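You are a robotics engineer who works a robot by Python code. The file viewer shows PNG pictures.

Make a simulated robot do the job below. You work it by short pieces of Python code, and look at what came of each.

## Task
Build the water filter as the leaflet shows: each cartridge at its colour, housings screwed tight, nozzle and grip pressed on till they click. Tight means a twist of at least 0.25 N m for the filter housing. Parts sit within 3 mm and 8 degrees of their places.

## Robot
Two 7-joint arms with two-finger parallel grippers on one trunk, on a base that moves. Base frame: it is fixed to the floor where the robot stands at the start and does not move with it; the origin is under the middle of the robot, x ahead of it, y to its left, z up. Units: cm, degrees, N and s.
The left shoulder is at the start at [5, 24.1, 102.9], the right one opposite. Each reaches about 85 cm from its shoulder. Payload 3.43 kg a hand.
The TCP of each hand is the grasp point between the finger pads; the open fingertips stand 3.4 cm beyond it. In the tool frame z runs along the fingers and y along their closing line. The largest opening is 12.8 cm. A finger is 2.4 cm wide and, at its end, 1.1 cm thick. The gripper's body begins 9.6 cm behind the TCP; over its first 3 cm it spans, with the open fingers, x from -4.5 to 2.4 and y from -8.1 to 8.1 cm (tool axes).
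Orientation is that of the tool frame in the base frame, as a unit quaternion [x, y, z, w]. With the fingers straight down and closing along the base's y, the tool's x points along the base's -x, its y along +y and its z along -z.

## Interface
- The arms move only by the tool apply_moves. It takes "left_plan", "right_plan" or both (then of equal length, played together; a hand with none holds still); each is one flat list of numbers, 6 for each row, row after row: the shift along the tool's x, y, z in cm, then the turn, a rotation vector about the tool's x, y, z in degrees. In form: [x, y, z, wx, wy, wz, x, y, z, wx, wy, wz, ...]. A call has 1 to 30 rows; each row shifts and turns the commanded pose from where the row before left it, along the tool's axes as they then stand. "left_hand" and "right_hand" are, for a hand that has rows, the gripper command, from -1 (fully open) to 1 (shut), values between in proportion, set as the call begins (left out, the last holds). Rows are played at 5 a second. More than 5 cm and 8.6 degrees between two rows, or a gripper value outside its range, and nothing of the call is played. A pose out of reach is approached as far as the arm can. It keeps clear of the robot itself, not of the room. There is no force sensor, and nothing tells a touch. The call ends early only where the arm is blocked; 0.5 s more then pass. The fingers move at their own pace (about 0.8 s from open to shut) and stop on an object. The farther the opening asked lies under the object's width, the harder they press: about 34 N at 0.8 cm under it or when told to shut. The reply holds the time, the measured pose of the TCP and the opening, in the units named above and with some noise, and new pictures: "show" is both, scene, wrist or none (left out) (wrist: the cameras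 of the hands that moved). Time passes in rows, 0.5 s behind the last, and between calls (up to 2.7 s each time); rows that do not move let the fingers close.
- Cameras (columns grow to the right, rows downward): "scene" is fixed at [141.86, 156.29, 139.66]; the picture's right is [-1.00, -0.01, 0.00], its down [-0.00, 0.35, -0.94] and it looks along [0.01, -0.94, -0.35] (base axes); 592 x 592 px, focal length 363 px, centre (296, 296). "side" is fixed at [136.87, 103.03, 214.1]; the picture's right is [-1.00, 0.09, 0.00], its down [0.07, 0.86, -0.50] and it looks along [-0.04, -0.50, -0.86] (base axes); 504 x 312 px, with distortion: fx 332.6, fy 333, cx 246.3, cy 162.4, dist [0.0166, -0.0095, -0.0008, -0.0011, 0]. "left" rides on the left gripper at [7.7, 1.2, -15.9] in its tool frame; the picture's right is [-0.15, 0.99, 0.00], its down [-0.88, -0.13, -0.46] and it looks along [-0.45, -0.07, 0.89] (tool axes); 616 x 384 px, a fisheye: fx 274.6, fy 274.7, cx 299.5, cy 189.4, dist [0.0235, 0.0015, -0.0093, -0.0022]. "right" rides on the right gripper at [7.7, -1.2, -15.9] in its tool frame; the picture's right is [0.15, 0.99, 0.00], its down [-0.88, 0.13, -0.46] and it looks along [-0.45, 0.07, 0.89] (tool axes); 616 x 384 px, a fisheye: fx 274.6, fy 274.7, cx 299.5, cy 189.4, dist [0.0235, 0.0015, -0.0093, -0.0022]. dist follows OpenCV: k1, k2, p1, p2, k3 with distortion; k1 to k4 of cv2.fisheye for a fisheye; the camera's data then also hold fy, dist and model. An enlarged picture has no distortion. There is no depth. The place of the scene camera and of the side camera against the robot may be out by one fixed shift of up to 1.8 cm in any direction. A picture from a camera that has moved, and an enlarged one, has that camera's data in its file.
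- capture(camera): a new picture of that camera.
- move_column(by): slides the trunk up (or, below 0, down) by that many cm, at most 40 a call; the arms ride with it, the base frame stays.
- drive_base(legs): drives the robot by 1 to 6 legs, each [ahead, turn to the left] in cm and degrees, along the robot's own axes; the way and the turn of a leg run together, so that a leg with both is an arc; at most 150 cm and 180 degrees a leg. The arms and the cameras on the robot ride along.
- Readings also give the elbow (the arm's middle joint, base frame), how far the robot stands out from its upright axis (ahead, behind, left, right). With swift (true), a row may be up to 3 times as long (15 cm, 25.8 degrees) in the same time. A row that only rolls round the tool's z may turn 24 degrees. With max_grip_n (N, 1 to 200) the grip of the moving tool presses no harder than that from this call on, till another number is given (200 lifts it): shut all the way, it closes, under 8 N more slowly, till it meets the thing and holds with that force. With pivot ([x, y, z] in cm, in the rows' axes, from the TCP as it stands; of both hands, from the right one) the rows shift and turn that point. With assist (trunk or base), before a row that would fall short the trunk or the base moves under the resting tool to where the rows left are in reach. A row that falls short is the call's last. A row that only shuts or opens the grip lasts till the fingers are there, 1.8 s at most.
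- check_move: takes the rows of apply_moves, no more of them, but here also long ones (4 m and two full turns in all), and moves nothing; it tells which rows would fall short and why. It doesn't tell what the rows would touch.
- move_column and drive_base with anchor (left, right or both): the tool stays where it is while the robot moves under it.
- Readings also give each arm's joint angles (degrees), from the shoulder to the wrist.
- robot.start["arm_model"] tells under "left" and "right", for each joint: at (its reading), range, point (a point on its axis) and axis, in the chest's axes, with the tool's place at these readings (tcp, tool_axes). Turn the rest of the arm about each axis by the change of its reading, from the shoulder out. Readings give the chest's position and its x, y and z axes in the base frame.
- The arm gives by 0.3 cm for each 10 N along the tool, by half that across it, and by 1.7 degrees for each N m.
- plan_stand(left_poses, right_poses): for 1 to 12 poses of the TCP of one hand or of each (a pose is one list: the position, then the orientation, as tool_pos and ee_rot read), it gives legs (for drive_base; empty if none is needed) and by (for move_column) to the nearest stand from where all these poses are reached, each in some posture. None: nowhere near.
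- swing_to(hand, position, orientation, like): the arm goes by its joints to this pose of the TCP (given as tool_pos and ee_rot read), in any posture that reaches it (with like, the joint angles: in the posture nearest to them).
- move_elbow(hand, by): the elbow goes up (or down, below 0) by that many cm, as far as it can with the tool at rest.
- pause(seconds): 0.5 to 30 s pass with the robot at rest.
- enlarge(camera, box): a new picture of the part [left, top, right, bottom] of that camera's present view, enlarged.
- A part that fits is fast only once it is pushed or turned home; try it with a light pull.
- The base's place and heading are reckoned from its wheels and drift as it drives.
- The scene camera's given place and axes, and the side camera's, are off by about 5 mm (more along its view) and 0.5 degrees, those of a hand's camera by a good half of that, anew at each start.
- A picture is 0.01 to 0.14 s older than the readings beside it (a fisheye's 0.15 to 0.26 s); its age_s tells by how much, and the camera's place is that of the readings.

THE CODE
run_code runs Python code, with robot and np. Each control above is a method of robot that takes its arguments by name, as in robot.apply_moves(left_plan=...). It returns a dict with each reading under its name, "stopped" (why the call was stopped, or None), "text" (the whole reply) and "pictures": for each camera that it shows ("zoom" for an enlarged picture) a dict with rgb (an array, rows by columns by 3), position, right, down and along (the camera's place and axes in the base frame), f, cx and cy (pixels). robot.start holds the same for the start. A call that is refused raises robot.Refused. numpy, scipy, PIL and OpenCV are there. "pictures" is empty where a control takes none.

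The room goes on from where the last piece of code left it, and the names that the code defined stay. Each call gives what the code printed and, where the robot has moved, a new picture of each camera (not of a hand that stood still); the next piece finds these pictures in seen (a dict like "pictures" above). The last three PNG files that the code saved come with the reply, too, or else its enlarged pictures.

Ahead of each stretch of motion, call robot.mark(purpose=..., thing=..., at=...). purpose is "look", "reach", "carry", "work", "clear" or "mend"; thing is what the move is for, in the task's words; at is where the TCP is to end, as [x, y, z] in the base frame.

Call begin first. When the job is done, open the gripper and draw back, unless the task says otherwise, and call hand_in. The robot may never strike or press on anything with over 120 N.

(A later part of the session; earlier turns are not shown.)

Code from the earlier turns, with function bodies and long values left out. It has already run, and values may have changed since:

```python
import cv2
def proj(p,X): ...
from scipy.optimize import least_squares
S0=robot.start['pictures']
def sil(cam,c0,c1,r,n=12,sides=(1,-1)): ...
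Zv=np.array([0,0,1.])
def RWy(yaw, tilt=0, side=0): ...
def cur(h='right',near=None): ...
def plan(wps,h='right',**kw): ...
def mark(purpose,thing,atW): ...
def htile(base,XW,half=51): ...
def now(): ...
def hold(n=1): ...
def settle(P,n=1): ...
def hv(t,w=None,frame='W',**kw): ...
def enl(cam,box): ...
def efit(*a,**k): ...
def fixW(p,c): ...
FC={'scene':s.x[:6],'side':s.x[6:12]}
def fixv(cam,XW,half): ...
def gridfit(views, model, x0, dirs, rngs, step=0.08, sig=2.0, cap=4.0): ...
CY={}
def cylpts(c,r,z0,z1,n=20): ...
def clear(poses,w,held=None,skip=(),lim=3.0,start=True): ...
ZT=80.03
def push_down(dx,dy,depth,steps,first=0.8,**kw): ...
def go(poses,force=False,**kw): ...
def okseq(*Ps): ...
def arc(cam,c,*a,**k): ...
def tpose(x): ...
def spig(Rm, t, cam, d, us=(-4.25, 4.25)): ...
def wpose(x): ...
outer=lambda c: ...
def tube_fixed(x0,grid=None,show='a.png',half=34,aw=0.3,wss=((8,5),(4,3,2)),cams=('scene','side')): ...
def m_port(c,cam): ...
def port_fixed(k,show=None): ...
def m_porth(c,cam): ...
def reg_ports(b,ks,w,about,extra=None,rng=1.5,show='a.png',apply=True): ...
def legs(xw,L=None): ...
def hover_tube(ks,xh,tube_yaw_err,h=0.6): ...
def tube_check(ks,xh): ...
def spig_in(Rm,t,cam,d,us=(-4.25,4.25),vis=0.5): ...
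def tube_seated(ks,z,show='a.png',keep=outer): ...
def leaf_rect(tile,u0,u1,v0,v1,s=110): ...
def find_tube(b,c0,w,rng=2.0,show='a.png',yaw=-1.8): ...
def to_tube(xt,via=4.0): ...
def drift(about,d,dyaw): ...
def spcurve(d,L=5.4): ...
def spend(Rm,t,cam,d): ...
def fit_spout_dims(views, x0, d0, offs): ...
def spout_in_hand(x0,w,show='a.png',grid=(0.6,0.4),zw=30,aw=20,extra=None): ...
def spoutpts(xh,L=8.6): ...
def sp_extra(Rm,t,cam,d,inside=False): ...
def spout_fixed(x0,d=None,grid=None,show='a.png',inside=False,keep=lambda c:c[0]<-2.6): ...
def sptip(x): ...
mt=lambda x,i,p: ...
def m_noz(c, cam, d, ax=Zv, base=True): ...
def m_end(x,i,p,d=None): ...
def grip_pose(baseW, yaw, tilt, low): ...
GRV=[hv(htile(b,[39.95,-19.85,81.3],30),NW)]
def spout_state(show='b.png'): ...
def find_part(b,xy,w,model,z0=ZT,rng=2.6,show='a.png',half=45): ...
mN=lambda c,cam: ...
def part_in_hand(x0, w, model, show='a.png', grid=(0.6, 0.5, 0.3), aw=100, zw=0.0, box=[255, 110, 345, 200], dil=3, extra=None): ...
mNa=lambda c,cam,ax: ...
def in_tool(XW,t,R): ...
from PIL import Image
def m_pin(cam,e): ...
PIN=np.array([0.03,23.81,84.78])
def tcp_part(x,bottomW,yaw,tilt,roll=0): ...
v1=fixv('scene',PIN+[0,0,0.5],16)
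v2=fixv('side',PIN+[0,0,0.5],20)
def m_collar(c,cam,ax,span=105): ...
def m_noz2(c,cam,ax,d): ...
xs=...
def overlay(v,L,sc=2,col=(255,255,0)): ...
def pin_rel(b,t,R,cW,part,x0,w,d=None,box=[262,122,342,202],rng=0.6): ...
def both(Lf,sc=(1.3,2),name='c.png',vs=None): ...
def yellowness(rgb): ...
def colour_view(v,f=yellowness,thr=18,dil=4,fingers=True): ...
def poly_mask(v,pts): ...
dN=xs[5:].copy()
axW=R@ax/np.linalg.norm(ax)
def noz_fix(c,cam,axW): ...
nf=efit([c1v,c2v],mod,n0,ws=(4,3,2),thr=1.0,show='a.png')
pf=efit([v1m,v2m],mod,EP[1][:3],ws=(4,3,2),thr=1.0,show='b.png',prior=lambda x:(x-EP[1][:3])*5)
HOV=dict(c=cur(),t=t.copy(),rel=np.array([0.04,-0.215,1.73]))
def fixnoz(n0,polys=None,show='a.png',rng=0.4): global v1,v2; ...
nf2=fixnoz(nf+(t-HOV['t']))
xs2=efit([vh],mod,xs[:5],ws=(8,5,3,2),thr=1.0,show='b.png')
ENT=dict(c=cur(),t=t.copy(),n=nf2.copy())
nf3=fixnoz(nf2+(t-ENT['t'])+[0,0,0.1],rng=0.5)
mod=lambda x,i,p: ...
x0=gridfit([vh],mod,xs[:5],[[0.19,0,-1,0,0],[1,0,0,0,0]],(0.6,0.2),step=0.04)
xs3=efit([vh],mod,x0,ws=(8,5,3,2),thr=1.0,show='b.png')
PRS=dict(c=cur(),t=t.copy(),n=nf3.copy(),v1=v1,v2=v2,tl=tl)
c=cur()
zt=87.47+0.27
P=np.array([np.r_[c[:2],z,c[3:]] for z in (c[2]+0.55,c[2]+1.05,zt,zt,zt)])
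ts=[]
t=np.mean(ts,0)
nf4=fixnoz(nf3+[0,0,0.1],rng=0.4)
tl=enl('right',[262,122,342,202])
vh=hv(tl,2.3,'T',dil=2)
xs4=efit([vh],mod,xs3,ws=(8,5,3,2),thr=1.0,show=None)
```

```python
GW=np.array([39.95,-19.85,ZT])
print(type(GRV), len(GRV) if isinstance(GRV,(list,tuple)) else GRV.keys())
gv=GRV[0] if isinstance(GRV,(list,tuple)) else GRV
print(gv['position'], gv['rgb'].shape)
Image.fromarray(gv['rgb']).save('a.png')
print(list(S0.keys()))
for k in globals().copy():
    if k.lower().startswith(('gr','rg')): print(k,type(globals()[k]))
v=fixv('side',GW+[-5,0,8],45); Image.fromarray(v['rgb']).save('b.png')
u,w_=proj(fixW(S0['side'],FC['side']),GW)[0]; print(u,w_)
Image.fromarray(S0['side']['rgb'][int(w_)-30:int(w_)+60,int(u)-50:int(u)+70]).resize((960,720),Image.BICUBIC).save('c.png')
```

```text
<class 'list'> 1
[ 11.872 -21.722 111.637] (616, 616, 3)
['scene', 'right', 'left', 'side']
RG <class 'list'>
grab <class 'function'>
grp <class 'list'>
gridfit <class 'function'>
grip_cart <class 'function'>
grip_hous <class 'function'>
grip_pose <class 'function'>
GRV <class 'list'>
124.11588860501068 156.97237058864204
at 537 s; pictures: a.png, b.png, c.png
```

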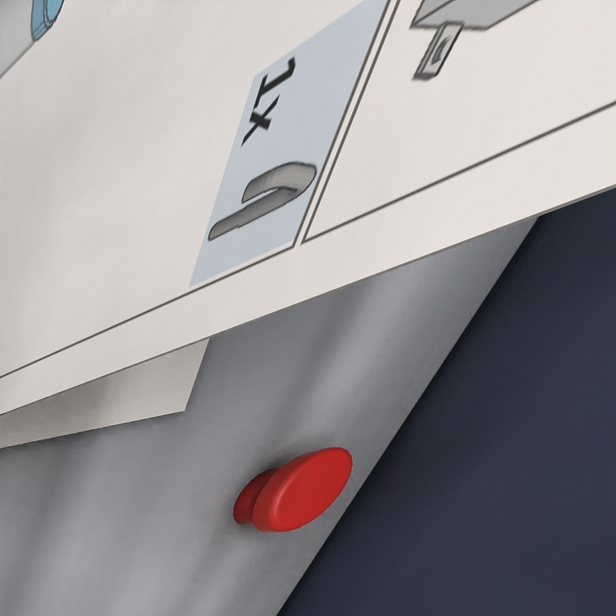

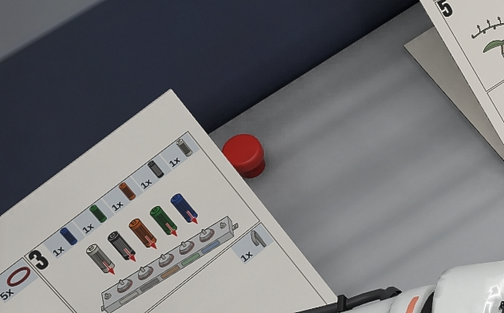

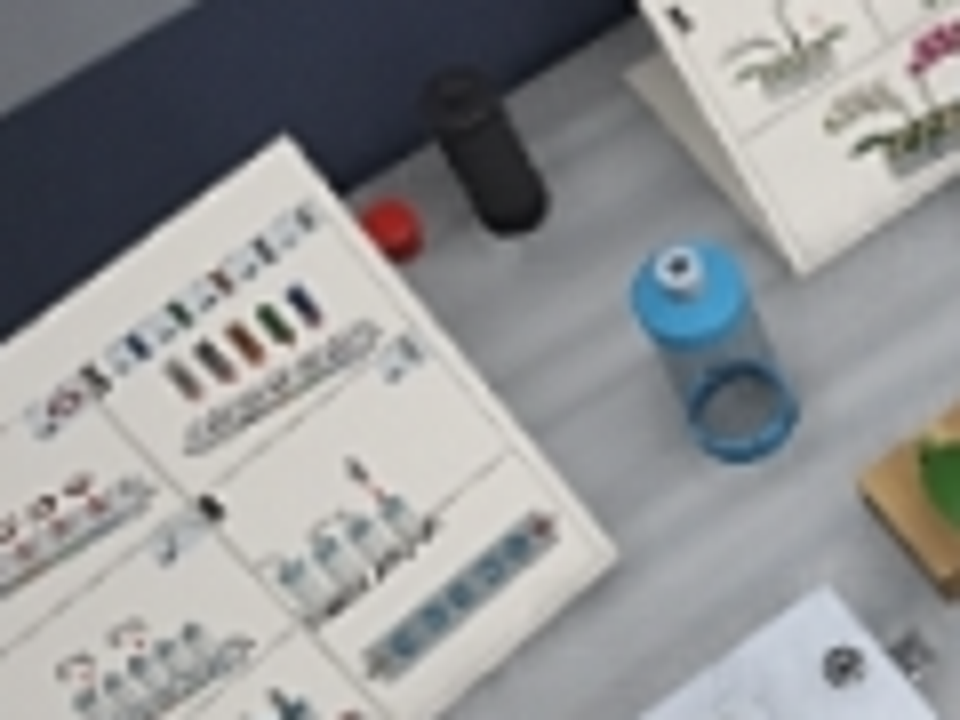

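```python
def roundarc(cam,c,r,f,part,n,ax,span=80):
    P,T=arc(cam,c,r,part,n,ax=ax,span=span); V=P-cam; N=np.cross(T,V); N/=np.linalg.norm(N,axis=1)[:,None]
    s=np.sign(((P-c)*N).sum(1)); return P+f*N*s[:,None],T
def m_grip(c,cam,ax,d,base=True):
    # d: head R, head bottom z, top z, fillet, foot r
    c=np.array(c,float); ax=np.array(ax,float)/np.linalg.norm(ax); R_,z1,z2,f,r0=d
    L=[roundarc(cam,c+ax*(z2-f),R_-f,f,'far',26,ax,span=85),roundarc(cam,c+ax*(z1+f),R_-f,f,'near',26,ax,span=85),sil(cam,c+ax*(z1+f),c+ax*(z2-f),R_,3)]
    if base: L+=[roundarc(cam,c+ax*0.06,r0-0.06,0.06,'near',16,ax,span=70)]
    return L
def redness(rgb):
    a=cv2.GaussianBlur(rgb.astype(np.float32),(0,0),1.0); return a[...,0]-(a[...,1]+a[...,2])/2
sv=fixv('side',GW+[0,0,1.3],14); svm=colour_view(sv,redness,20)
white=cv2.dilate((sv['rgb'].min(2)>150).astype(np.uint8),np.ones((9,9),np.uint8))>0; svm['mask']|=white
gvm=dict(gv)
d0=np.array([1.6,1.5,2.6,0.3,1.15])
mod=lambda x,i,p:m_grip(np.r_[x[2*i:2*i+2],ZT],p['position'],Zv,x[4:])
x0=np.r_[GW[:2],GW[:2],d0]
x0=gridfit([gvm],mod,x0,np.eye(9)[:2],(1,1),step=0.04)
x0=x0+0; mod1=lambda x,i,p:m_grip(np.r_[x[:2],ZT],p['position'],Zv,d0); x0[2:4]=gridfit([svm],mod1,GW[:2],np.eye(2),(1,1),step=0.04)
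xg=efit([gvm,svm],mod,x0,ws=(8,5,3,2),thr=1.0,show='a.png',prior=lambda x:(x[4:]-d0)*3)
GD=xg[4:].copy()
# wall foot in the same two pictures
for v in (gv,fixv('side',np.array([45,-25,80.]),30)):
    im=overlay(v,[(np.array([[x,y,ZT] for y in np.arange(-40,-8,1.)]),0) for x in (44,45,46)],1.3); Image.fromarray(im).save('b.png' if v is gv else 'c.png')
```

```text
grid [-0.16 -0.16] score 292 next 216
grid [0.12 0.  ] score 223 next 129
fit [39.754, -20.067, 40.023, -19.879, 1.562, 1.66, 2.675, 0.042, 1.186] n 131 / 148 med px 0.15 inl 0.99
at 537 s; pictures: a.png, b.png, c.png
```

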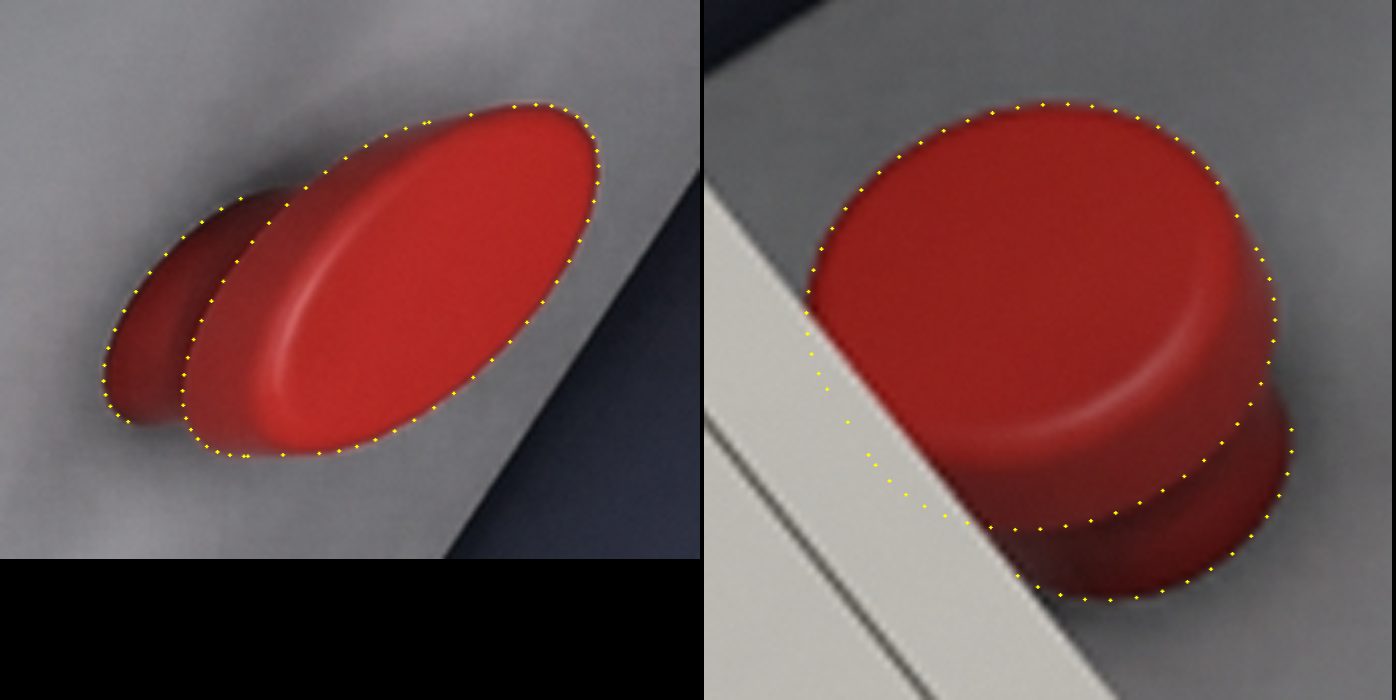

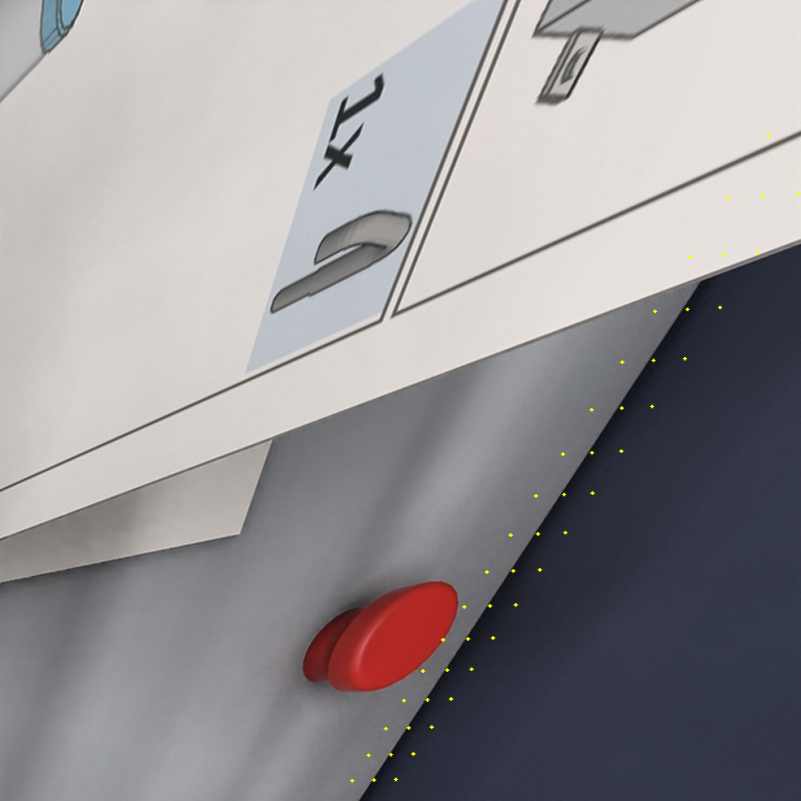

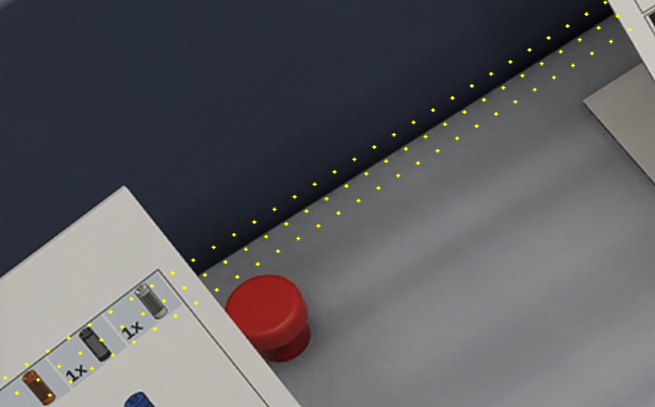

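```python
GW=np.array([39.97,-19.9,ZT])
CY['nozzle']=[(0.04,23.81,1.17,83.6,85.1),(0.04,23.81,0.72,83.6,87.2)]
CY['grip']=[(GW[0],GW[1],1.6,ZT,ZT+2.7)]
def grip_pose2(baseW,yaw,tilt,low,zc):
    # the part's axis crosses the pad's middle line at height zc above its foot
    Rm=RWy(yaw,tilt,0); zt=low+1.2*abs(np.sin(np.radians(tilt)))
    s=(zc-zt)/np.cos(np.radians(tilt)); return np.r_[np.array(baseW,float)+[0,0,zc]-Rm[:,2]*(3.4-s),yaw,tilt,0]
import io,contextlib
def qclear(*a,**k):
    with contextlib.redirect_stdout(io.StringIO()): return clear(*a,**k)
GWd=5.2
for tilt in (9,11,13,15):
    for yaw in (-90,-75,-65,-55,-45):
        gp=grip_pose2(GW,yaw,tilt,0.9,2.15)
        cl=qclear([gp+[0,0,z,0,0,0] for z in (0,2,4,7,10,14,18)],GWd,skip=('table','grip'),lim=8,start=False)
        print(tilt,yaw,np.round(gp[:3],1),{k:v[0] for k,v in cl.items()})
```

```text
9 -90 [ 39.6 -19.9  84.5] {'wall': 2.5, 'filter leaflet': 2.1}
9 -75 [ 39.6 -20.   84.5] {'wall': 2.0, 'filter leaflet': 2.7, 'orchid leaflet': 7.9}
9 -65 [ 39.6 -20.1  84.5] {'wall': 1.6, 'filter leaflet': 2.9, 'orchid leaflet': 7.6}
9 -55 [ 39.7 -20.1  84.5] {'wall': 0.6, 'filter leaflet': 2.1, 'orchid leaflet': 7.0}
9 -45 [ 39.7 -20.2  84.5] {'wall': 0.0, 'filter leaflet': 2.2, 'orchid leaflet': 5.4}
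11 -90 [ 39.5 -19.9  84.5] {'wall': 2.9, 'filter leaflet': 1.4}
11 -75 [ 39.5 -20.   84.5] {'wall': 2.4, 'filter leaflet': 2.0, 'orchid leaflet': 7.8}
11 -65 [ 39.6 -20.1  84.5] {'wall': 2.0, 'filter leaflet': 2.4, 'orchid leaflet': 7.3}
11 -55 [ 39.6 -20.2  84.5] {'wall': 0.9, 'filter leaflet': 1.7, 'orchid leaflet': 6.7}
11 -45 [ 39.7 -20.2  84.5] {'wall': 0.0, 'filter leaflet': 2.1, 'orchid leaflet': 5.0}
13 -90 [ 39.4 -19.9  84.5] {'wall': 3.3, 'filter leaflet': 0.5}
13 -75 [ 39.4 -20.   84.5] {'wall': 2.7, 'filter leaflet': 1.5, 'orchid leaflet': 7.6}
13 -65 [ 39.5 -20.1  84.5] {'wall': 2.2, 'filter leaflet': 1.8, 'orchid leaflet': 7.1}
13 -55 [ 39.5 -20.2  84.5] {'wall': 1.3, 'filter leaflet': 1.3, 'orchid leaflet': 6.5}
13 -45 [ 39.6 -20.3  84.5] {'wall': 0.3, 'filter leaflet': 2.1, 'orchid leaflet': 4.6}
15 -90 [ 39.3 -19.9  84.5] {'wall': 3.6, 'filter leaflet': 0.2}
15 -75 [ 39.4 -20.1  84.5] {'wall': 2.7, 'filter leaflet': 1.3, 'orchid leaflet': 7.5}
15 -65 [ 39.4 -20.2  84.5] {'wall': 2.2, 'filter leaflet': 1.3, 'orchid leaflet': 6.9}
15 -55 [ 39.5 -20.3  84.5] {'wall': 1.6, 'filter leaflet': 1.1, 'orchid leaflet': 6.2}
15 -45 [ 39.5 -20.3  84.5] {'wall': 0.6, 'filter leaflet': 2.1, 'orchid leaflet': 4.3}
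at 537 s; pictures: none, as the robot has not moved
```

```python
GY,GT=-68,10.5
gp=grip_pose2(GW,GY,GT,0.9,2.15); print(gp)
hov=gp+[-0.2,-0.7,3.4,0,0,0]
c=cur()
wps=[c+[0.2,0.1,5.5,0,0,0],[9,22,104,-170,10.5,0],[24,2,115,-125,10.5,0],[37.5,-24,111.5,-75,10.5,0],hov+[-0.3,-1.6,9,0,0,0],hov]
P=plan(wps,rad=9,v0=1.5,vmax=4.8); print(len(P)); print(np.round(P,1))
clear(P,GWd,skip=('nozzle','manifold'),lim=6); print(okseq(P,[gp]))
HG=np.vstack([cylpts((0,0),1.6,3.0,1.6),cylpts((0.2,0),1.2,4.6,3.0)])
for yaw in (-15,-8,0,8):
    pp=grip_pose2([0.02,-23.8,83.6],yaw,GT,0.9,2.15); print(yaw,np.round(pp,1),{k:v[0] for k,v in qclear([pp+[0,0,z,0,0,0] for z in (-0.5,0,2,4,7,10,14)],GWd,lim=6,start=False).items()})
```

```text
[ 39.573 -20.061  84.492 -68.     10.5     0.   ]
23
[[   0.1   24.8   89.2 -179.9   10.8    0. ]
 [   0.8   24.6   92.1 -179.2   10.8    0. ]
 [   2.7   24.    96.  -177.1   10.7    0. ]
 [   5.5   23.1   99.7 -173.9   10.6    0. ]
 [   8.4   21.3  102.8 -169.    10.6    0. ]
 [  11.3   18.7  105.5 -162.6   10.5    0. ]
 [  13.9   15.4  107.6 -155.2   10.5    0. ]
 [  16.5   12.   109.5 -147.5   10.5    0. ]
 [  19.1    8.5  111.4 -139.7   10.5    0. ]
 [  21.7    4.9  113.  -131.8   10.5    0. ]
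 [  24.2    1.1  113.9 -123.7   10.5    0. ]
 [  26.5   -2.9  114.2 -115.6   10.5    0. ]
 [  28.7   -7.1  113.8 -107.5   10.5    0. ]
 [  30.9  -11.2  113.2  -99.6   10.5    0. ]
 [  33.   -15.4  112.7  -91.6   10.5    0. ]
 [  35.2  -19.4  111.7  -83.5   10.5    0. ]
 [  37.2  -22.5  108.9  -75.9   10.5    0. ]
 [  38.3  -23.2  104.4  -71.6   10.5    0. ]
 [  38.7  -22.6   99.8  -69.7   10.5    0. ]
 [  39.   -22.    95.1  -68.6   10.5    0. ]
 [  39.2  -21.3   91.3  -68.1   10.5    0. ]
 [  39.3  -20.9   88.9  -68.    10.5    0. ]
 [  39.4  -20.8   87.9  -68.    10.5    0. ]]
clearance {'pin1': (4.1, [-0.0, 24.8, 87.7, -180.0]), 'H1': (1.5, [5.5, 23.1, 99.7, -173.9]), 'table': (4.1, [-0.0, 24.8, 87.7, -180.0]), 'wall2': (2.3, [0.0, 24.8, 88.5, -180.0]), 'T12': (3.9, [6.9, 22.2, 101.3, -171.5]), 'filter leaflet': (2.3, [39.1, -21.7, 93.2, -68.4]), 'wall': (2.3, [39.4, -20.8, 87.9, -68.0]), 'orchid leaflet': (5.6, [38.9, -22.3, 97.5, -69.2]), 'grip': (1.8, [39.4, -20.8, 87.9, -68.0])}
FAIL at [  24.2    1.1  113.9 -123.7]:  row 11, 12, 13, 14, 15, 16, 17, 18 (row 11: joint 3, 6 at its end (1 is at the shoulder); short by 1.8 cm and 3.0 degrees; another posture of
-15 [ -0.1 -24.2  88.1 -15.   10.5   0. ] {'pin5': 2.9, 'H5': 1.4, 'manifold': 1.0, 'leaves': 3.3, 'table': 4.0, 'SP': 3.5}
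-8 [ -0.  -24.2  88.1  -8.   10.5   0. ] {'pin5': 3.2, 'H5': 1.6, 'manifold': 1.0, 'leaves': 3.7, 'table': 4.0, 'SP': 3.7}
0 [  0.  -24.2  88.1   0.   10.5   0. ] {'pin5': 3.6, 'H5': 1.6, 'manifold': 1.0, 'leaves': 4.3, 'table': 4.0, 'SP': 4.0}
8 [  0.1 -24.2  88.1   8.   10.5   0. ] {'pin5': 3.2, 'H5': 1.6, 'manifold': 1.0, 'leaves': 3.7, 'table': 4.0, 'SP': 3.9}
at 537 s; pictures: scene, side
```

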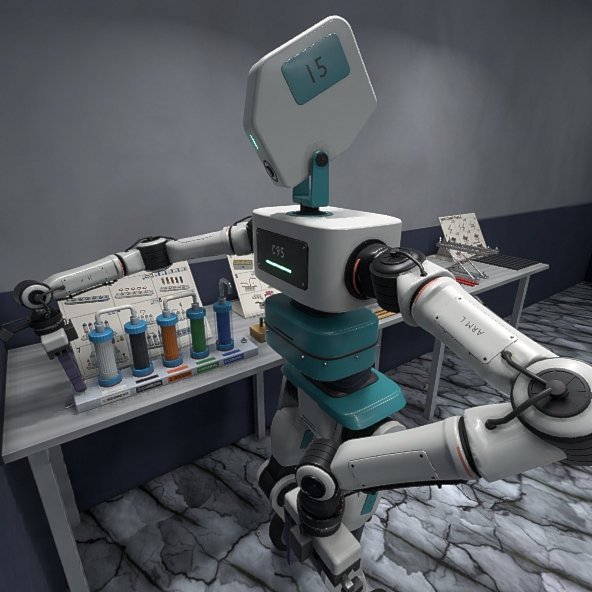

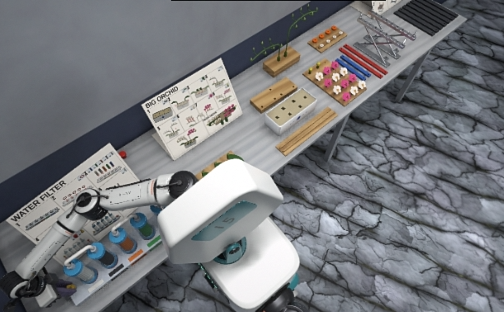

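```python
def lean(yaw,dirxy,deg):
    d=np.array(dirxy,float); d/=np.linalg.norm(d); z=np.r_[d*np.sin(np.radians(deg)),-np.cos(np.radians(deg))]
    return [yaw,*least_squares(lambda a:RWy(yaw,a[0],a[1])[:,2]-z,[0.,0.]).x]
c=cur(); opts={}
opts['A']=[c+[0.2,0.2,6,0,0,0],[8,24.5,102,-172,9,0],[24,4,113.5,*lean(-128,(1,0.5),14)],[37.5,-24,111,*lean(-76,(1,0.1),16)],hov+[-0.3,-1.6,9,0,0,0],hov]
opts['B']=[c+[0.2,0.2,6,0,0,0],[10,24.5,101,-172,9,0],[15,-2,104,*lean(-125,(1,0),8)],[21,-26,103,*lean(-88,(1,0),10)],[38,-24.5,100,-72,10.5,0],hov+[-0.3,-1.2,5,0,0,0],hov]
opts['C']=[c+[0.2,0.2,6,0,0,0],[9,24.5,101,-172,9,0],[20,-4,110,*lean(-120,(1,0.2),13)],[30,-25,108,*lean(-84,(1,0),13)],[38.5,-23.5,100,-71,10.5,0],hov+[-0.3,-1.2,5,0,0,0],hov]
PP={}
for k,w in opts.items():
    P=plan(w,rad=9,v0=1.5,vmax=4.8); PP[k]=P; print(k,len(P))
    clear(P,GWd,skip=('nozzle','manifold','table','pin1'),lim=6); print(okseq(P,[gp]))
```

```text
A 23
clearance {'H1': (2.2, [-0.0, 24.8, 87.7, -180.0]), 'wall2': (2.2, [0.1, 24.8, 89.2, -179.9]), 'T12': (4.6, [0.1, 24.8, 89.2, -179.9]), 'filter leaflet': (2.0, [30.1, -8.6, 112.4, -104.5]), 'wall': (2.3, [39.4, -20.8, 87.9, -68.0]), 'orchid leaflet': (5.6, [38.9, -22.3, 97.5, -69.4]), 'grip': (1.8, [39.4, -20.8, 87.9, -68.0])}
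OK
B 23
clearance {'H1': (2.2, [-0.0, 24.8, 87.7, -180.0]), 'wall2': (2.2, [0.1, 24.8, 89.2, -179.9]), 'T12': (4.6, [1.9, 24.8, 93.7, -178.5]), 'filter leaflet': (2.1, [39.0, -22.1, 92.9, -68.7]), 'wall': (2.3, [39.4, -20.8, 87.9, -68.0]), 'orchid leaflet': (4.6, [37.2, -24.1, 98.7, -72.1]), 'grip': (1.8, [39.4, -20.8, 87.9, -68.0])}
OK
C 22
clearance {'H1': (2.2, [-0.0, 24.8, 87.7, -180.0]), 'wall2': (2.2, [0.1, 24.8, 89.2, -179.9]), 'T12': (4.6, [0.1, 24.8, 89.2, -179.9]), 'filter leaflet': (0.2, [27.2, -18.7, 108.4, -94.5]), 'wall': (2.3, [39.4, -20.8, 87.9, -68.0]), 'orchid leaflet': (5.0, [38.3, -22.9, 97.3, -70.4]), 'grip': (1.8, [39.4, -20.8, 87.9, -68.0])}
OK
at 537 s; pictures: scene, side
```

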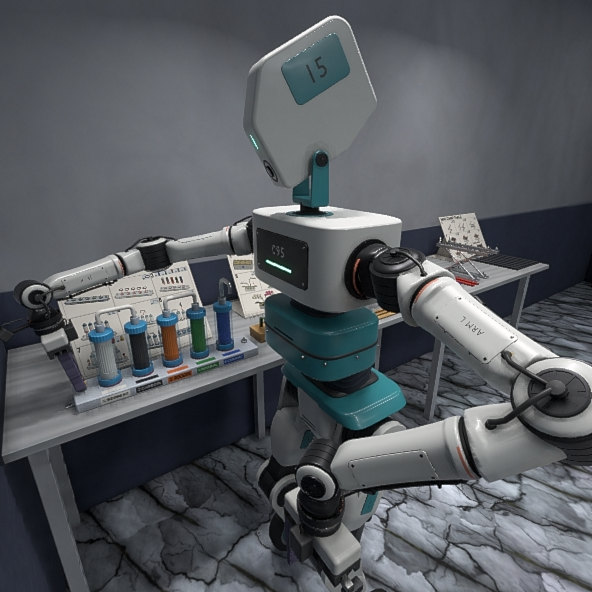

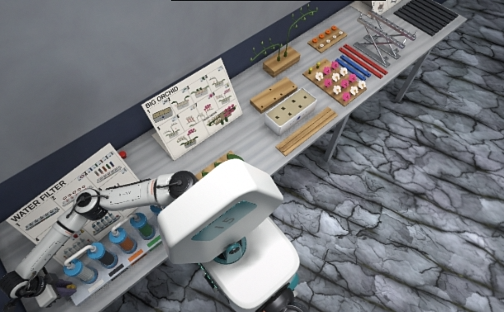

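```python
mid=gp+[-0.5,-1.8,10.5,0,0,0]
w=[c+[0.2,0.1,6,0,0,0],[8,24.3,102.5,-172,9,0],[24,3,115,*lean(-126,(1,0.5),16)],[37.5,-23.5,112.5,*lean(-76,(1,0.1),18)],mid+[-0.3,-0.7,6,-2,1,0],mid]
P=plan(w,rad=9,v0=1.5,vmax=4.8); print(len(P)); print(np.round(P,1))
clear(P,GWd,skip=('nozzle','manifold','table','pin1'),lim=6); print(okseq(P,[gp]))
clear(P[:4],GWd,skip=('manifold','table','pin1'),lim=6)
```

```text
22
[[   0.1   24.8   89.2 -179.9   10.8    0. ]
 [   0.7   24.8   92.1 -179.4   10.7    0. ]
 [   2.5   24.7   96.1 -177.6   10.3    0. ]
 [   5.5   24.3   99.7 -174.2    9.6    0.1]
 [   8.6   22.5  102.7 -168.7    9.1    1.3]
 [  11.4   19.6  105.2 -162.     8.7    3.1]
 [  14.    16.3  107.2 -154.7    8.4    5.3]
 [  16.6   12.9  109.2 -147.3    8.2    7.6]
 [  19.2    9.5  111.2 -139.9    8.     9.9]
 [  21.7    5.9  112.9 -132.4    8.    11.5]
 [  24.2    2.   114.  -124.5    8.5   11.8]
 [  26.5   -2.   114.4 -116.6    9.6   10.7]
 [  28.6   -6.   114.1 -108.9   11.     8.5]
 [  30.6  -10.   113.8 -101.4   12.6    5.9]
 [  32.7  -14.1  113.4  -93.8   14.2    3.4]
 [  34.7  -18.   112.9  -86.2   15.6    0.9]
 [  36.8  -21.6  111.1  -78.5   16.3   -1.1]
 [  38.1  -23.   107.   -73.1   14.8   -1.3]
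 [  38.6  -22.6  102.3  -70.8   12.6   -0.5]
 [  38.9  -22.2   98.4  -69.2   11.2   -0.1]
 [  39.   -22.    96.   -68.3   10.7   -0. ]
 [  39.1  -21.9   95.   -68.    10.5   -0. ]]
clearance {'H1': (2.2, [-0.0, 24.8, 87.7, -180.0]), 'wall2': (2.3, [0.4, 24.8, 90.6, -179.7]), 'T12': (4.6, [1.6, 24.7, 94.1, -178.5]), 'filter leaflet': (2.5, [39.1, -21.9, 95.0, -68.0]), 'wall': (2.6, [39.1, -21.9, 95.0, -68.0]), 'orchid leaflet': (5.7, [38.9, -22.2, 98.4, -69.2])}
FAIL at [  24.2    2.   114.  -124.5]:  row 11, 12, 13, 14, 15, 16, 17, 18, 19, 20, 21, 22 (row 11: joint 6 at its end (1 is at the shoulder); short by 2.1 cm and 3.0 degrees; anoth
clearance {'H1': (2.2, [-0.0, 24.8, 87.7, -180.0]), 'nozzle': (1.4, [-0.0, 24.8, 87.7, -180.0]), 'wall2': (2.3, [0.4, 24.8, 90.6, -179.7]), 'T12': (4.6, [1.6, 24.7, 94.1, -178.5])}
at 537 s; pictures: scene, side
```

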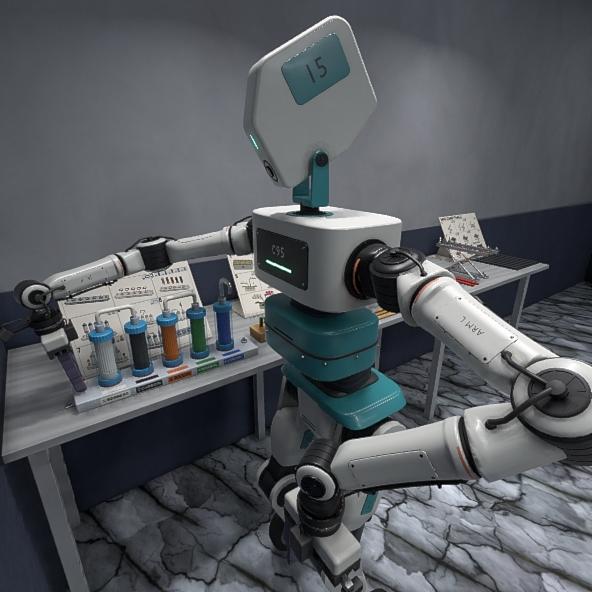

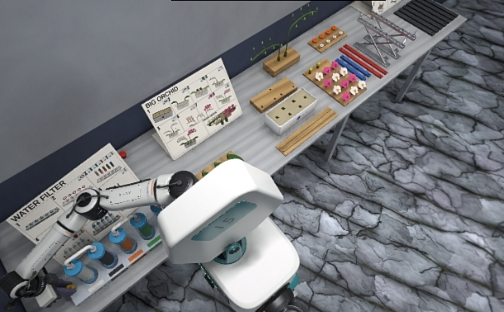

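```python
w=[c+[0.2,0.1,6,0,0,0],[10,24.5,100.5,-172,9,0],[14.5,-2,103,*lean(-128,(1,0.2),9)],[20,-26.5,102,*lean(-90,(1,0),11)],[37.5,-24.5,99.5,-72,10.5,0],mid]
P=plan(w,rad=9,v0=1.5,vmax=4.8); print(len(P)); print(np.round(P,1))
clear(P,GWd,skip=('nozzle','manifold','table','pin1'),lim=6); print(okseq(P,[gp]))
clear(P[4:-3],GWd,skip=('nozzle','manifold','table','pin1'),lim=8,start=False)
wt=np.sin(np.linspace(0,np.pi,len(P)))[:,None]
for dv in ([0,0,2.5,0,0,0],[-2.5,0,0,0,0,0],[0,0,0,0,-4,0],[0,0,0,0,0,-4]):
    print(dv,okseq(P+wt*np.array(dv)))
```

```text
21
[[   0.1   24.8   89.2 -179.9   10.8    0. ]
 [   0.9   24.8   92.  -179.4   10.7    0. ]
 [   3.3   24.7   95.6 -177.5   10.2    0. ]
 [   7.    24.2   98.4 -173.9    9.5    0.1]
 [   9.8   21.2  100.3 -167.1    8.7    0.9]
 [  11.3   16.9  101.2 -159.4    8.1    2. ]
 [  12.1   12.3  101.7 -151.8    7.6    3.1]
 [  12.8    7.7  102.1 -144.1    7.     4.3]
 [  13.6    3.1  102.5 -136.6    6.6    5.3]
 [  14.5   -1.5  102.7 -129.1    6.6    5.6]
 [  15.4   -6.   102.7 -121.8    6.9    5.3]
 [  16.4  -10.6  102.6 -114.7    7.7    4.4]
 [  17.5  -15.1  102.5 -107.6    8.6    3.2]
 [  18.6  -19.7  102.3 -100.4    9.6    1.9]
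 [  21.1  -23.5  101.9  -92.6   10.4    0.8]
 [  25.2  -25.5  101.3  -85.2   10.8    0.1]
 [  29.8  -25.4  100.6  -79.9   10.7    0. ]
 [  34.2  -24.5   99.4  -75.1   10.6    0. ]
 [  37.4  -23.4   97.5  -71.    10.5    0. ]
 [  38.7  -22.3   95.8  -68.8   10.5    0. ]
 [  39.1  -21.9   95.   -68.    10.5    0. ]]
clearance {'H1': (2.2, [-0.0, 24.8, 87.7, -180.0]), 'wall2': (2.3, [0.5, 24.8, 90.6, -179.7]), 'T12': (4.5, [2.1, 24.8, 93.8, -178.4]), 'filter leaflet': (1.7, [35.8, -23.9, 98.4, -73.0]), 'orchid leaflet': (4.8, [37.4, -23.4, 97.5, -71.0]), 'wall': (2.6, [39.1, -21.9, 95.0, -68.0])}
OK
clearance {'H1': (3.9, [9.8, 21.2, 100.3, -167.1]), 'wall2': (6.7, [9.8, 21.2, 100.3, -167.1]), 'filter leaflet': (2.6, [34.2, -24.5, 99.4, -75.1]), 'T12': (5.6, [9.8, 21.2, 100.3, -167.1]), 'H2': (6.1, [12.1, 12.3, 101.7, -151.8]), 'H3': (7.8, [13.6, 3.1, 102.5, -136.6]), 'orchid leaflet': (5.5, [34.2, -24.5, 99.4, -75.1]), 'wall': (7.7, [34.2, -24.5, 99.4, -75.1])}
[0, 0, 2.5, 0, 0, 0] OK
[-2.5, 0, 0, 0, 0, 0] OK
[0, 0, 0, 0, -4, 0] OK
[0, 0, 0, 0, 0, -4] OK
at 537 s; pictures: scene, side
```

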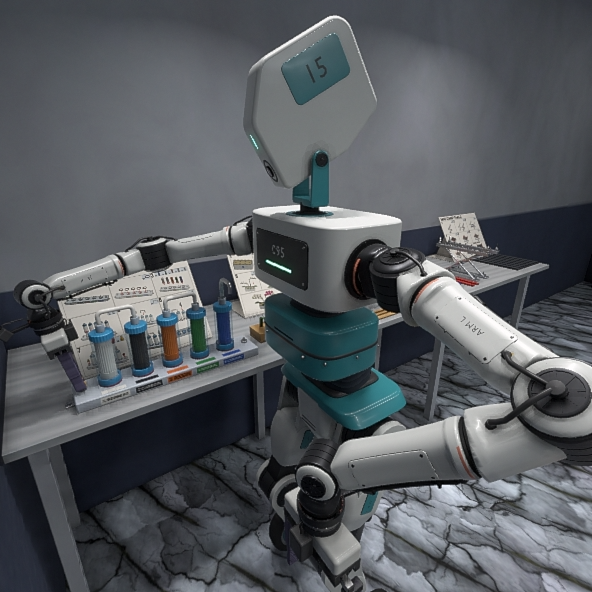

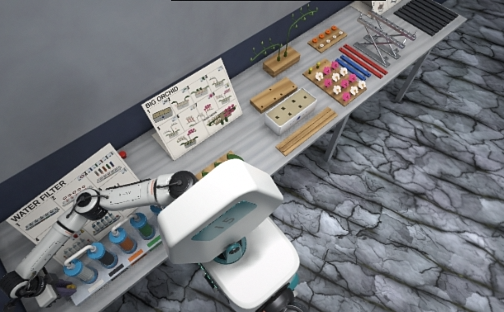

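```python
w=[c+[0.2,0.1,6,0,0,0],[10.5,24.8,100.5,-172,9,0],[14.5,-2,103,*lean(-128,(1,0.2),9)],[20,-27,102.5,*lean(-90,(1,0),11)],[38.3,-24.5,102,-71,10.5,0],mid]
P=plan(w,rad=8,v0=1.5,vmax=4.8); print(len(P)); print(np.round(P[-9:],1))
cl=clear(P,GWd,skip=('nozzle','manifold','table','pin1'),lim=6); s=okseq(P,[gp]); print(s)
assert s=='OK' and min(v[0] for v in cl.values())>=2.1
mark('clear','nozzle',P[3])
# one flowing motion: fingers open first, then up and on to the grip
Q=np.vstack([hold(1),P[:3]])
```

```text
22
[[  18.   -18.1  102.7 -103.5    9.2    2.4]
 [  19.5  -22.4  102.6  -96.4   10.1    1.2]
 [  22.8  -25.4  102.4  -88.6   10.7    0.3]
 [  27.3  -26.   102.3  -82.5   10.8    0. ]
 [  31.8  -25.4  102.1  -77.7   10.7    0. ]
 [  36.   -24.3  100.7  -73.    10.6    0. ]
 [  38.3  -23.1   98.   -69.8   10.5    0. ]
 [  38.9  -22.2   95.9  -68.4   10.5    0. ]
 [  39.1  -21.9   95.   -68.    10.5    0. ]]
clearance {'H1': (2.2, [-0.0, 24.8, 87.7, -180.0]), 'wall2': (2.3, [2.1, 24.8, 93.7, -178.5]), 'T12': (4.6, [2.1, 24.8, 93.7, -178.5]), 'filter leaflet': (2.5, [39.0, -22.0, 95.4, -68.2]), 'wall': (2.6, [39.1, -21.9, 95.0, -68.0]), 'orchid leaflet': (4.9, [38.3, -23.1, 98.0, -69.8])}
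OK
at 537 s; pictures: scene, side
```

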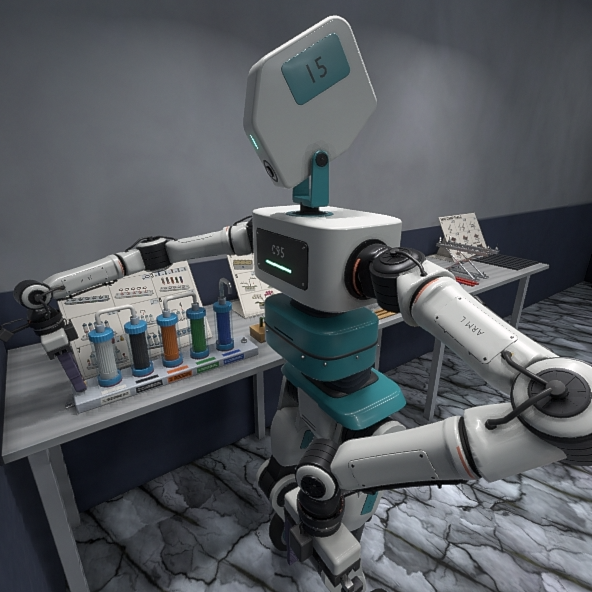

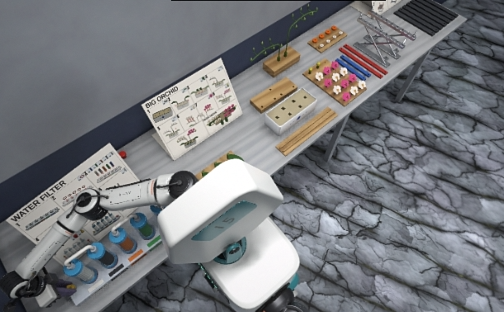

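```python
mark('clear','nozzle',cur())
r=go(hold(1),width=GWd)
assert r['right_gripper_width']>4
mark('reach','grip',mid)
r=go(settle(P,2))
b,t,R=now()
v=hv(htile(b,GW+[0,0,1.5],40),GWd); mod=lambda x,i,p:m_grip([x[0],x[1],ZT],p['position'],Zv,GD)
x0=gridfit([v],mod,GW[:2],np.eye(2),(1.5,1.5),step=0.05); xg=efit([v],mod,x0,ws=(8,5,3,2),thr=1.0,show='a.png'); print(xg-GW[:2])
Image.fromarray(fixv('side',np.array([33,-20,103.]),60)['rgb']).save('b.png')
Image.fromarray(fixv('scene',np.array([0,23.8,85.]),16)['rgb']).save('c.png')
```

```text
t 538.1 stopped: None 
 tcp [-0.273 24.83  87.649] [-180.205   10.606    0.199] | meas-cmd [-0.255  0.079 -0.091] [-0.205 -0.194  0.199] | w 5.23
 q [77.3, 36.2, -83.7, 52.8, -94.8, 93.1, 14.5] elbow [  5.47   -0.428 114.709] chest [-36.689 -29.255 120.319]
t 543.1 stopped: None 
 tcp [ 39.094 -21.959  95.049] [-68.013  10.516  -0.088] | meas-cmd [ 0.021 -0.098  0.058] [-0.013  0.016 -0.088] | w 5.23
 q [106.8, 128.7, -96.0, 85.5, -105.1, 86.5, -157.5] elbow [ 12.388 -43.063 115.359] chest [-36.748 -29.216 120.639]
now [ 39.267 -21.969  95.002] [-68.124  10.633  -0.006] | -cmd [ 0.195 -0.108  0.011] [-0.124  0.133 -0.006]
grid [-0.05  0.3 ] score 277 next 107
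fit [39.913, -19.587] n 71 / 74 med px 0.43 inl 0.83
[-0.057  0.313]
at 543 s; pictures: scene, right, side, a.png, b.png, c.png
```

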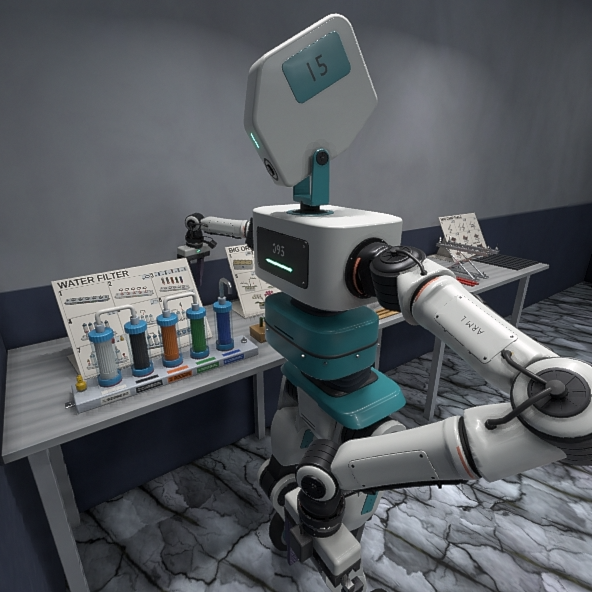

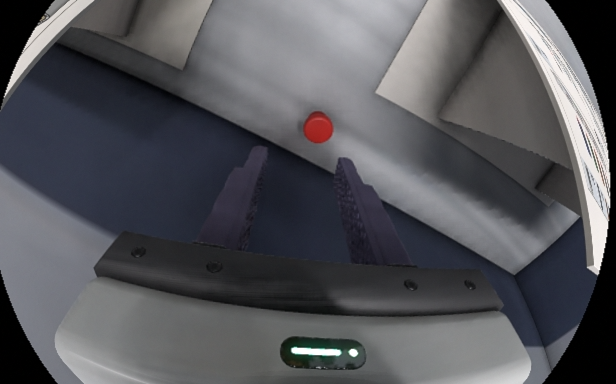

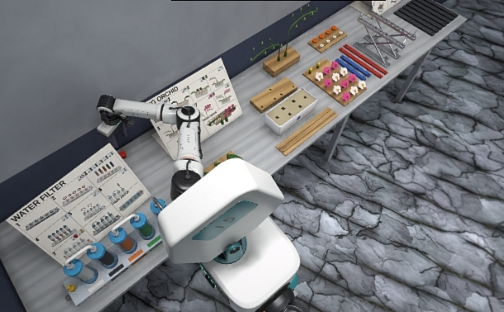

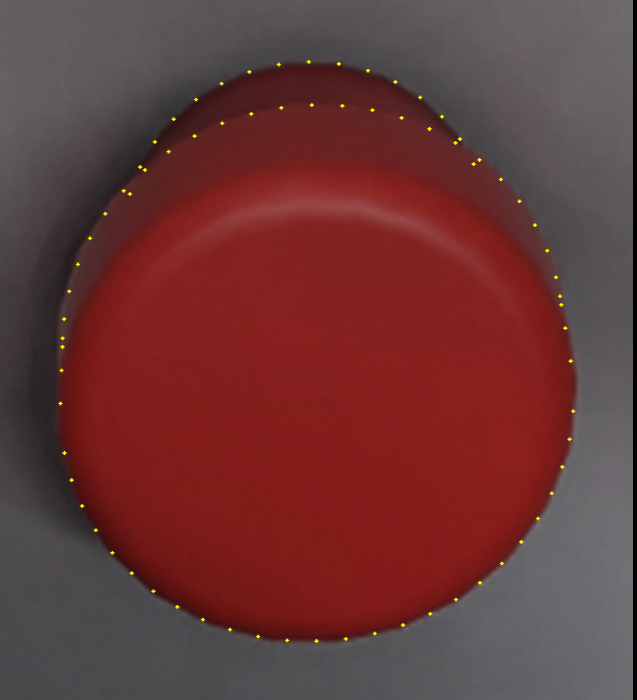

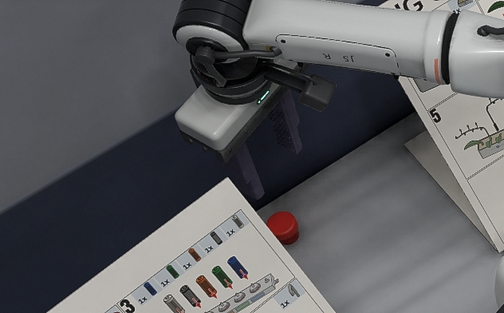

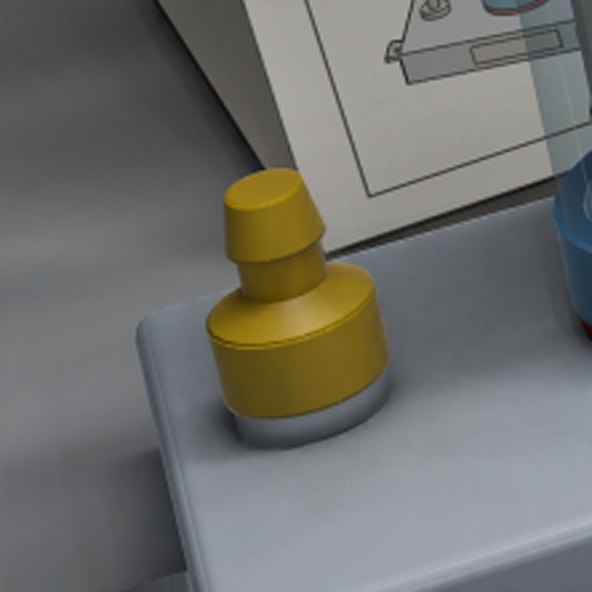

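```python
drift(GW,np.r_[GW[:2]-xg,0],0)
gp=grip_pose2(GW,GY,GT,0.9,2.05)-[0.1,-0.05,0,0,0,0]
P=plan([gp+[-0.1,-0.15,4.5,0,0,0],gp],rad=4,v0=1.8,v1=0.6); print(np.round(P,1))
cl=clear(P,GWd,skip=('table',),lim=6); s=okseq(P); print(s)
assert s=='OK' and cl['filter leaflet'][0]>=1.9 and cl['wall'][0]>=1.9
mark('reach','grip',gp)
r=go(settle(P,2))
b,t,R=now()
mG=lambda c,cam,ax:m_grip(c,cam,ax,GD)
e=part_in_hand(in_tool(GW,t,R),GWd,mG,box=[255,115,345,205],zw=3); print(e, R@e[:3]+t, 'wanted',in_tool(GW,*[gp[:3]+[0.1,-0.05,0],RWy(*gp[3:])]))
Image.fromarray(fixv('side',np.array([33,-20,103.]),60)['rgb']).save('b.png')
```

```text
base (array([-36.691, -29.53 ]), np.float64(-2.072520048777462))
[[ 39.2 -21.6  93.4 -68.   10.5   0. ]
 [ 39.3 -20.8  90.4 -68.   10.5   0. ]
 [ 39.4 -20.2  87.  -68.   10.5   0. ]
 [ 39.4 -20.   85.1 -68.   10.5   0. ]
 [ 39.5 -20.   84.5 -68.   10.5   0. ]]
clearance {'wall': (2.2, [39.5, -20.0, 84.5, -68.0]), 'filter leaflet': (2.4, [39.2, -21.2, 91.9, -68.0]), 'orchid leaflet': (5.5, [39.1, -22.2, 95.0, -68.0]), 'grip': (0.9, [39.4, -20.0, 85.1, -68.0])}
OK
t 544.7 stopped: None 
 tcp [ 39.406 -20.037  84.349] [-68.015  10.627  -0.062] | meas-cmd [-0.049 -0.02  -0.142] [-0.015  0.127 -0.062] | w 5.23
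 q [113.8, 125.9, -116.7, 79.2, -106.7, 71.1, -155.4] elbow [ 13.28  -41.103 112.849] chest [-36.565 -29.613 120.409]
now [ 39.495 -20.097  84.412] [-68.153  10.578  -0.004] | -cmd [ 0.039 -0.08  -0.079] [-0.153  0.078 -0.004]
grid [-0.05 -0.1   0.15] score 271 next 192
fit [0.253, -0.084, 4.509, -0.182, -0.003] n 74 / 74 med px 0.46 inl 0.88
[ 0.253 -0.084  4.509 -0.182 -0.003] [ 40.063 -19.96   79.933] wanted [ 0.374 -0.     4.468 -0.185  0.   ]
at 545 s; pictures: scene, right, side, a.png, b.png
```

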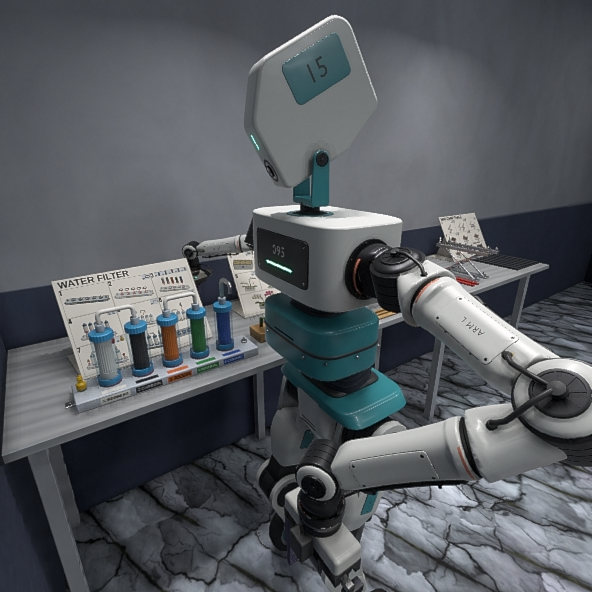

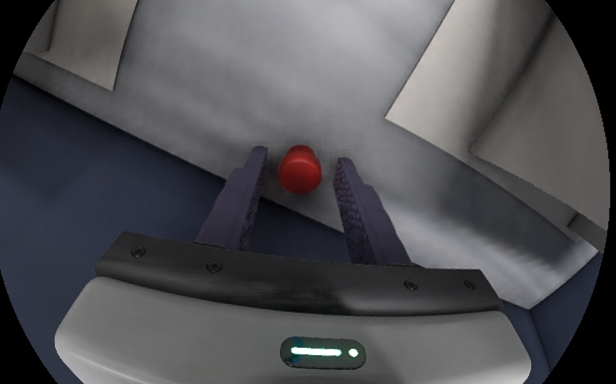

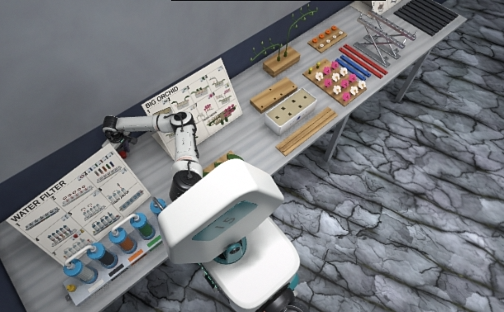

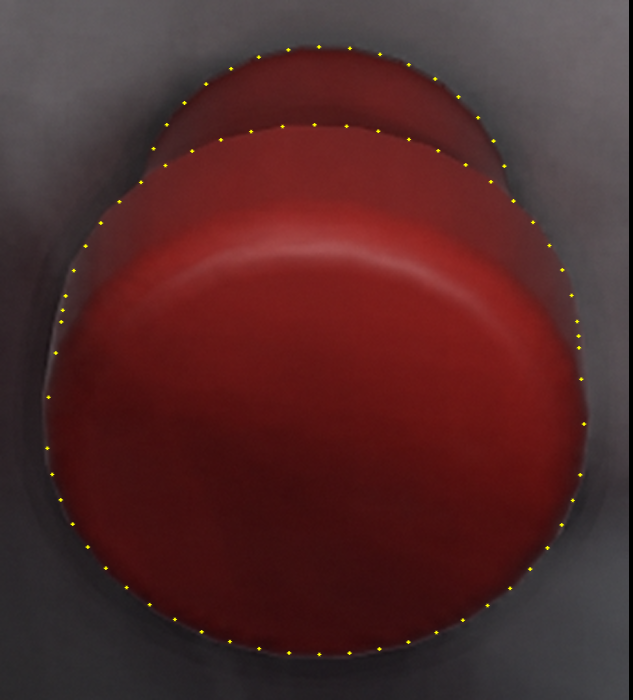

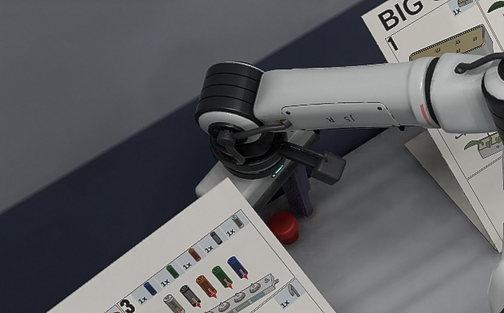

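```python
r=go(hold(1),width=0,max_grip_n=200)
b,t,R=now()
GWc=r['right_gripper_width']
xg5=part_in_hand(e+[0,0.08,0,0,0],GWc+0.05,mG,box=[255,115,345,205],zw=3,aw=10,grid=(0.3,0.3,0.2)); print(xg5, R@xg5[:3]+t, R@np.r_[xg5[3:5],-1])
print(robot.start['arm_model']['right'])
```

```text
t 545.5 stopped: None 
 tcp [ 39.406 -20.037  84.329] [-68.013  10.516  -0.088] | meas-cmd [-0.049 -0.02  -0.162] [-0.013  0.016 -0.088] | w 2.95
 q [113.8, 125.9, -116.7, 79.2, -106.7, 71.1, -155.4] elbow [ 13.28  -41.103 112.849] chest [-36.565 -29.613 120.409]
now [ 39.495 -20.099  84.402] [-68.157  10.575  -0.008] | -cmd [ 0.039 -0.081 -0.09 ] [-0.157  0.075 -0.008]
grid [-0.05  0.05  0.1 ] score 198 next 61
fit [0.224, 0.001, 4.522, -0.179, 0.013] n 51 / 74 med px 0.35 inl 0.88
[ 0.224  0.001  4.522 -0.179  0.013] [ 40.061 -19.871  79.915] [-0.012  0.009  1.016]
{'at': [118.92, 28.9, -72.49, 97.65, -57.64, 115.16, -99.77], 'range': [[-66.0, 170.0], [-23.0, 147.0], [-147.0, 147.0], [2.0, 144.0], [-164.0, 164.0], [-115.0, 115.0], [-172.0, 172.0]], 'point': [[5.0, -17.67, 0.0], [5.0, -24.11, 0.0], [12.13, -28.61, 3.94], [29.27, -37.43, 14.1], [32.33, -29.6, 19.15], [35.47, -11.41, 27.83], [35.47, -11.41, 22.33]], 'axis': [[0.0, -1.0, 0.0], [0.4836, 0.0, -0.8753], [0.7663, -0.4833, 0.4234], [-0.5885, -0.2634, 0.7644], [0.1536, 0.8918, 0.4256], [-0.9855, 0.1698, 0.0], [0.0001, 0.0004, -1.0]], 'slides': [False, False, False, False, False, False, False], 'tcp': [35.47, -11.4, 4.23], 'tool_axes': [[-1.0, 0.0001, -0.0001], [0.0001, 1.0, 0.0004], [0.0001, 0.0004, -1.0]]}
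at 546 s; pictures: scene, right, side, a.png
```

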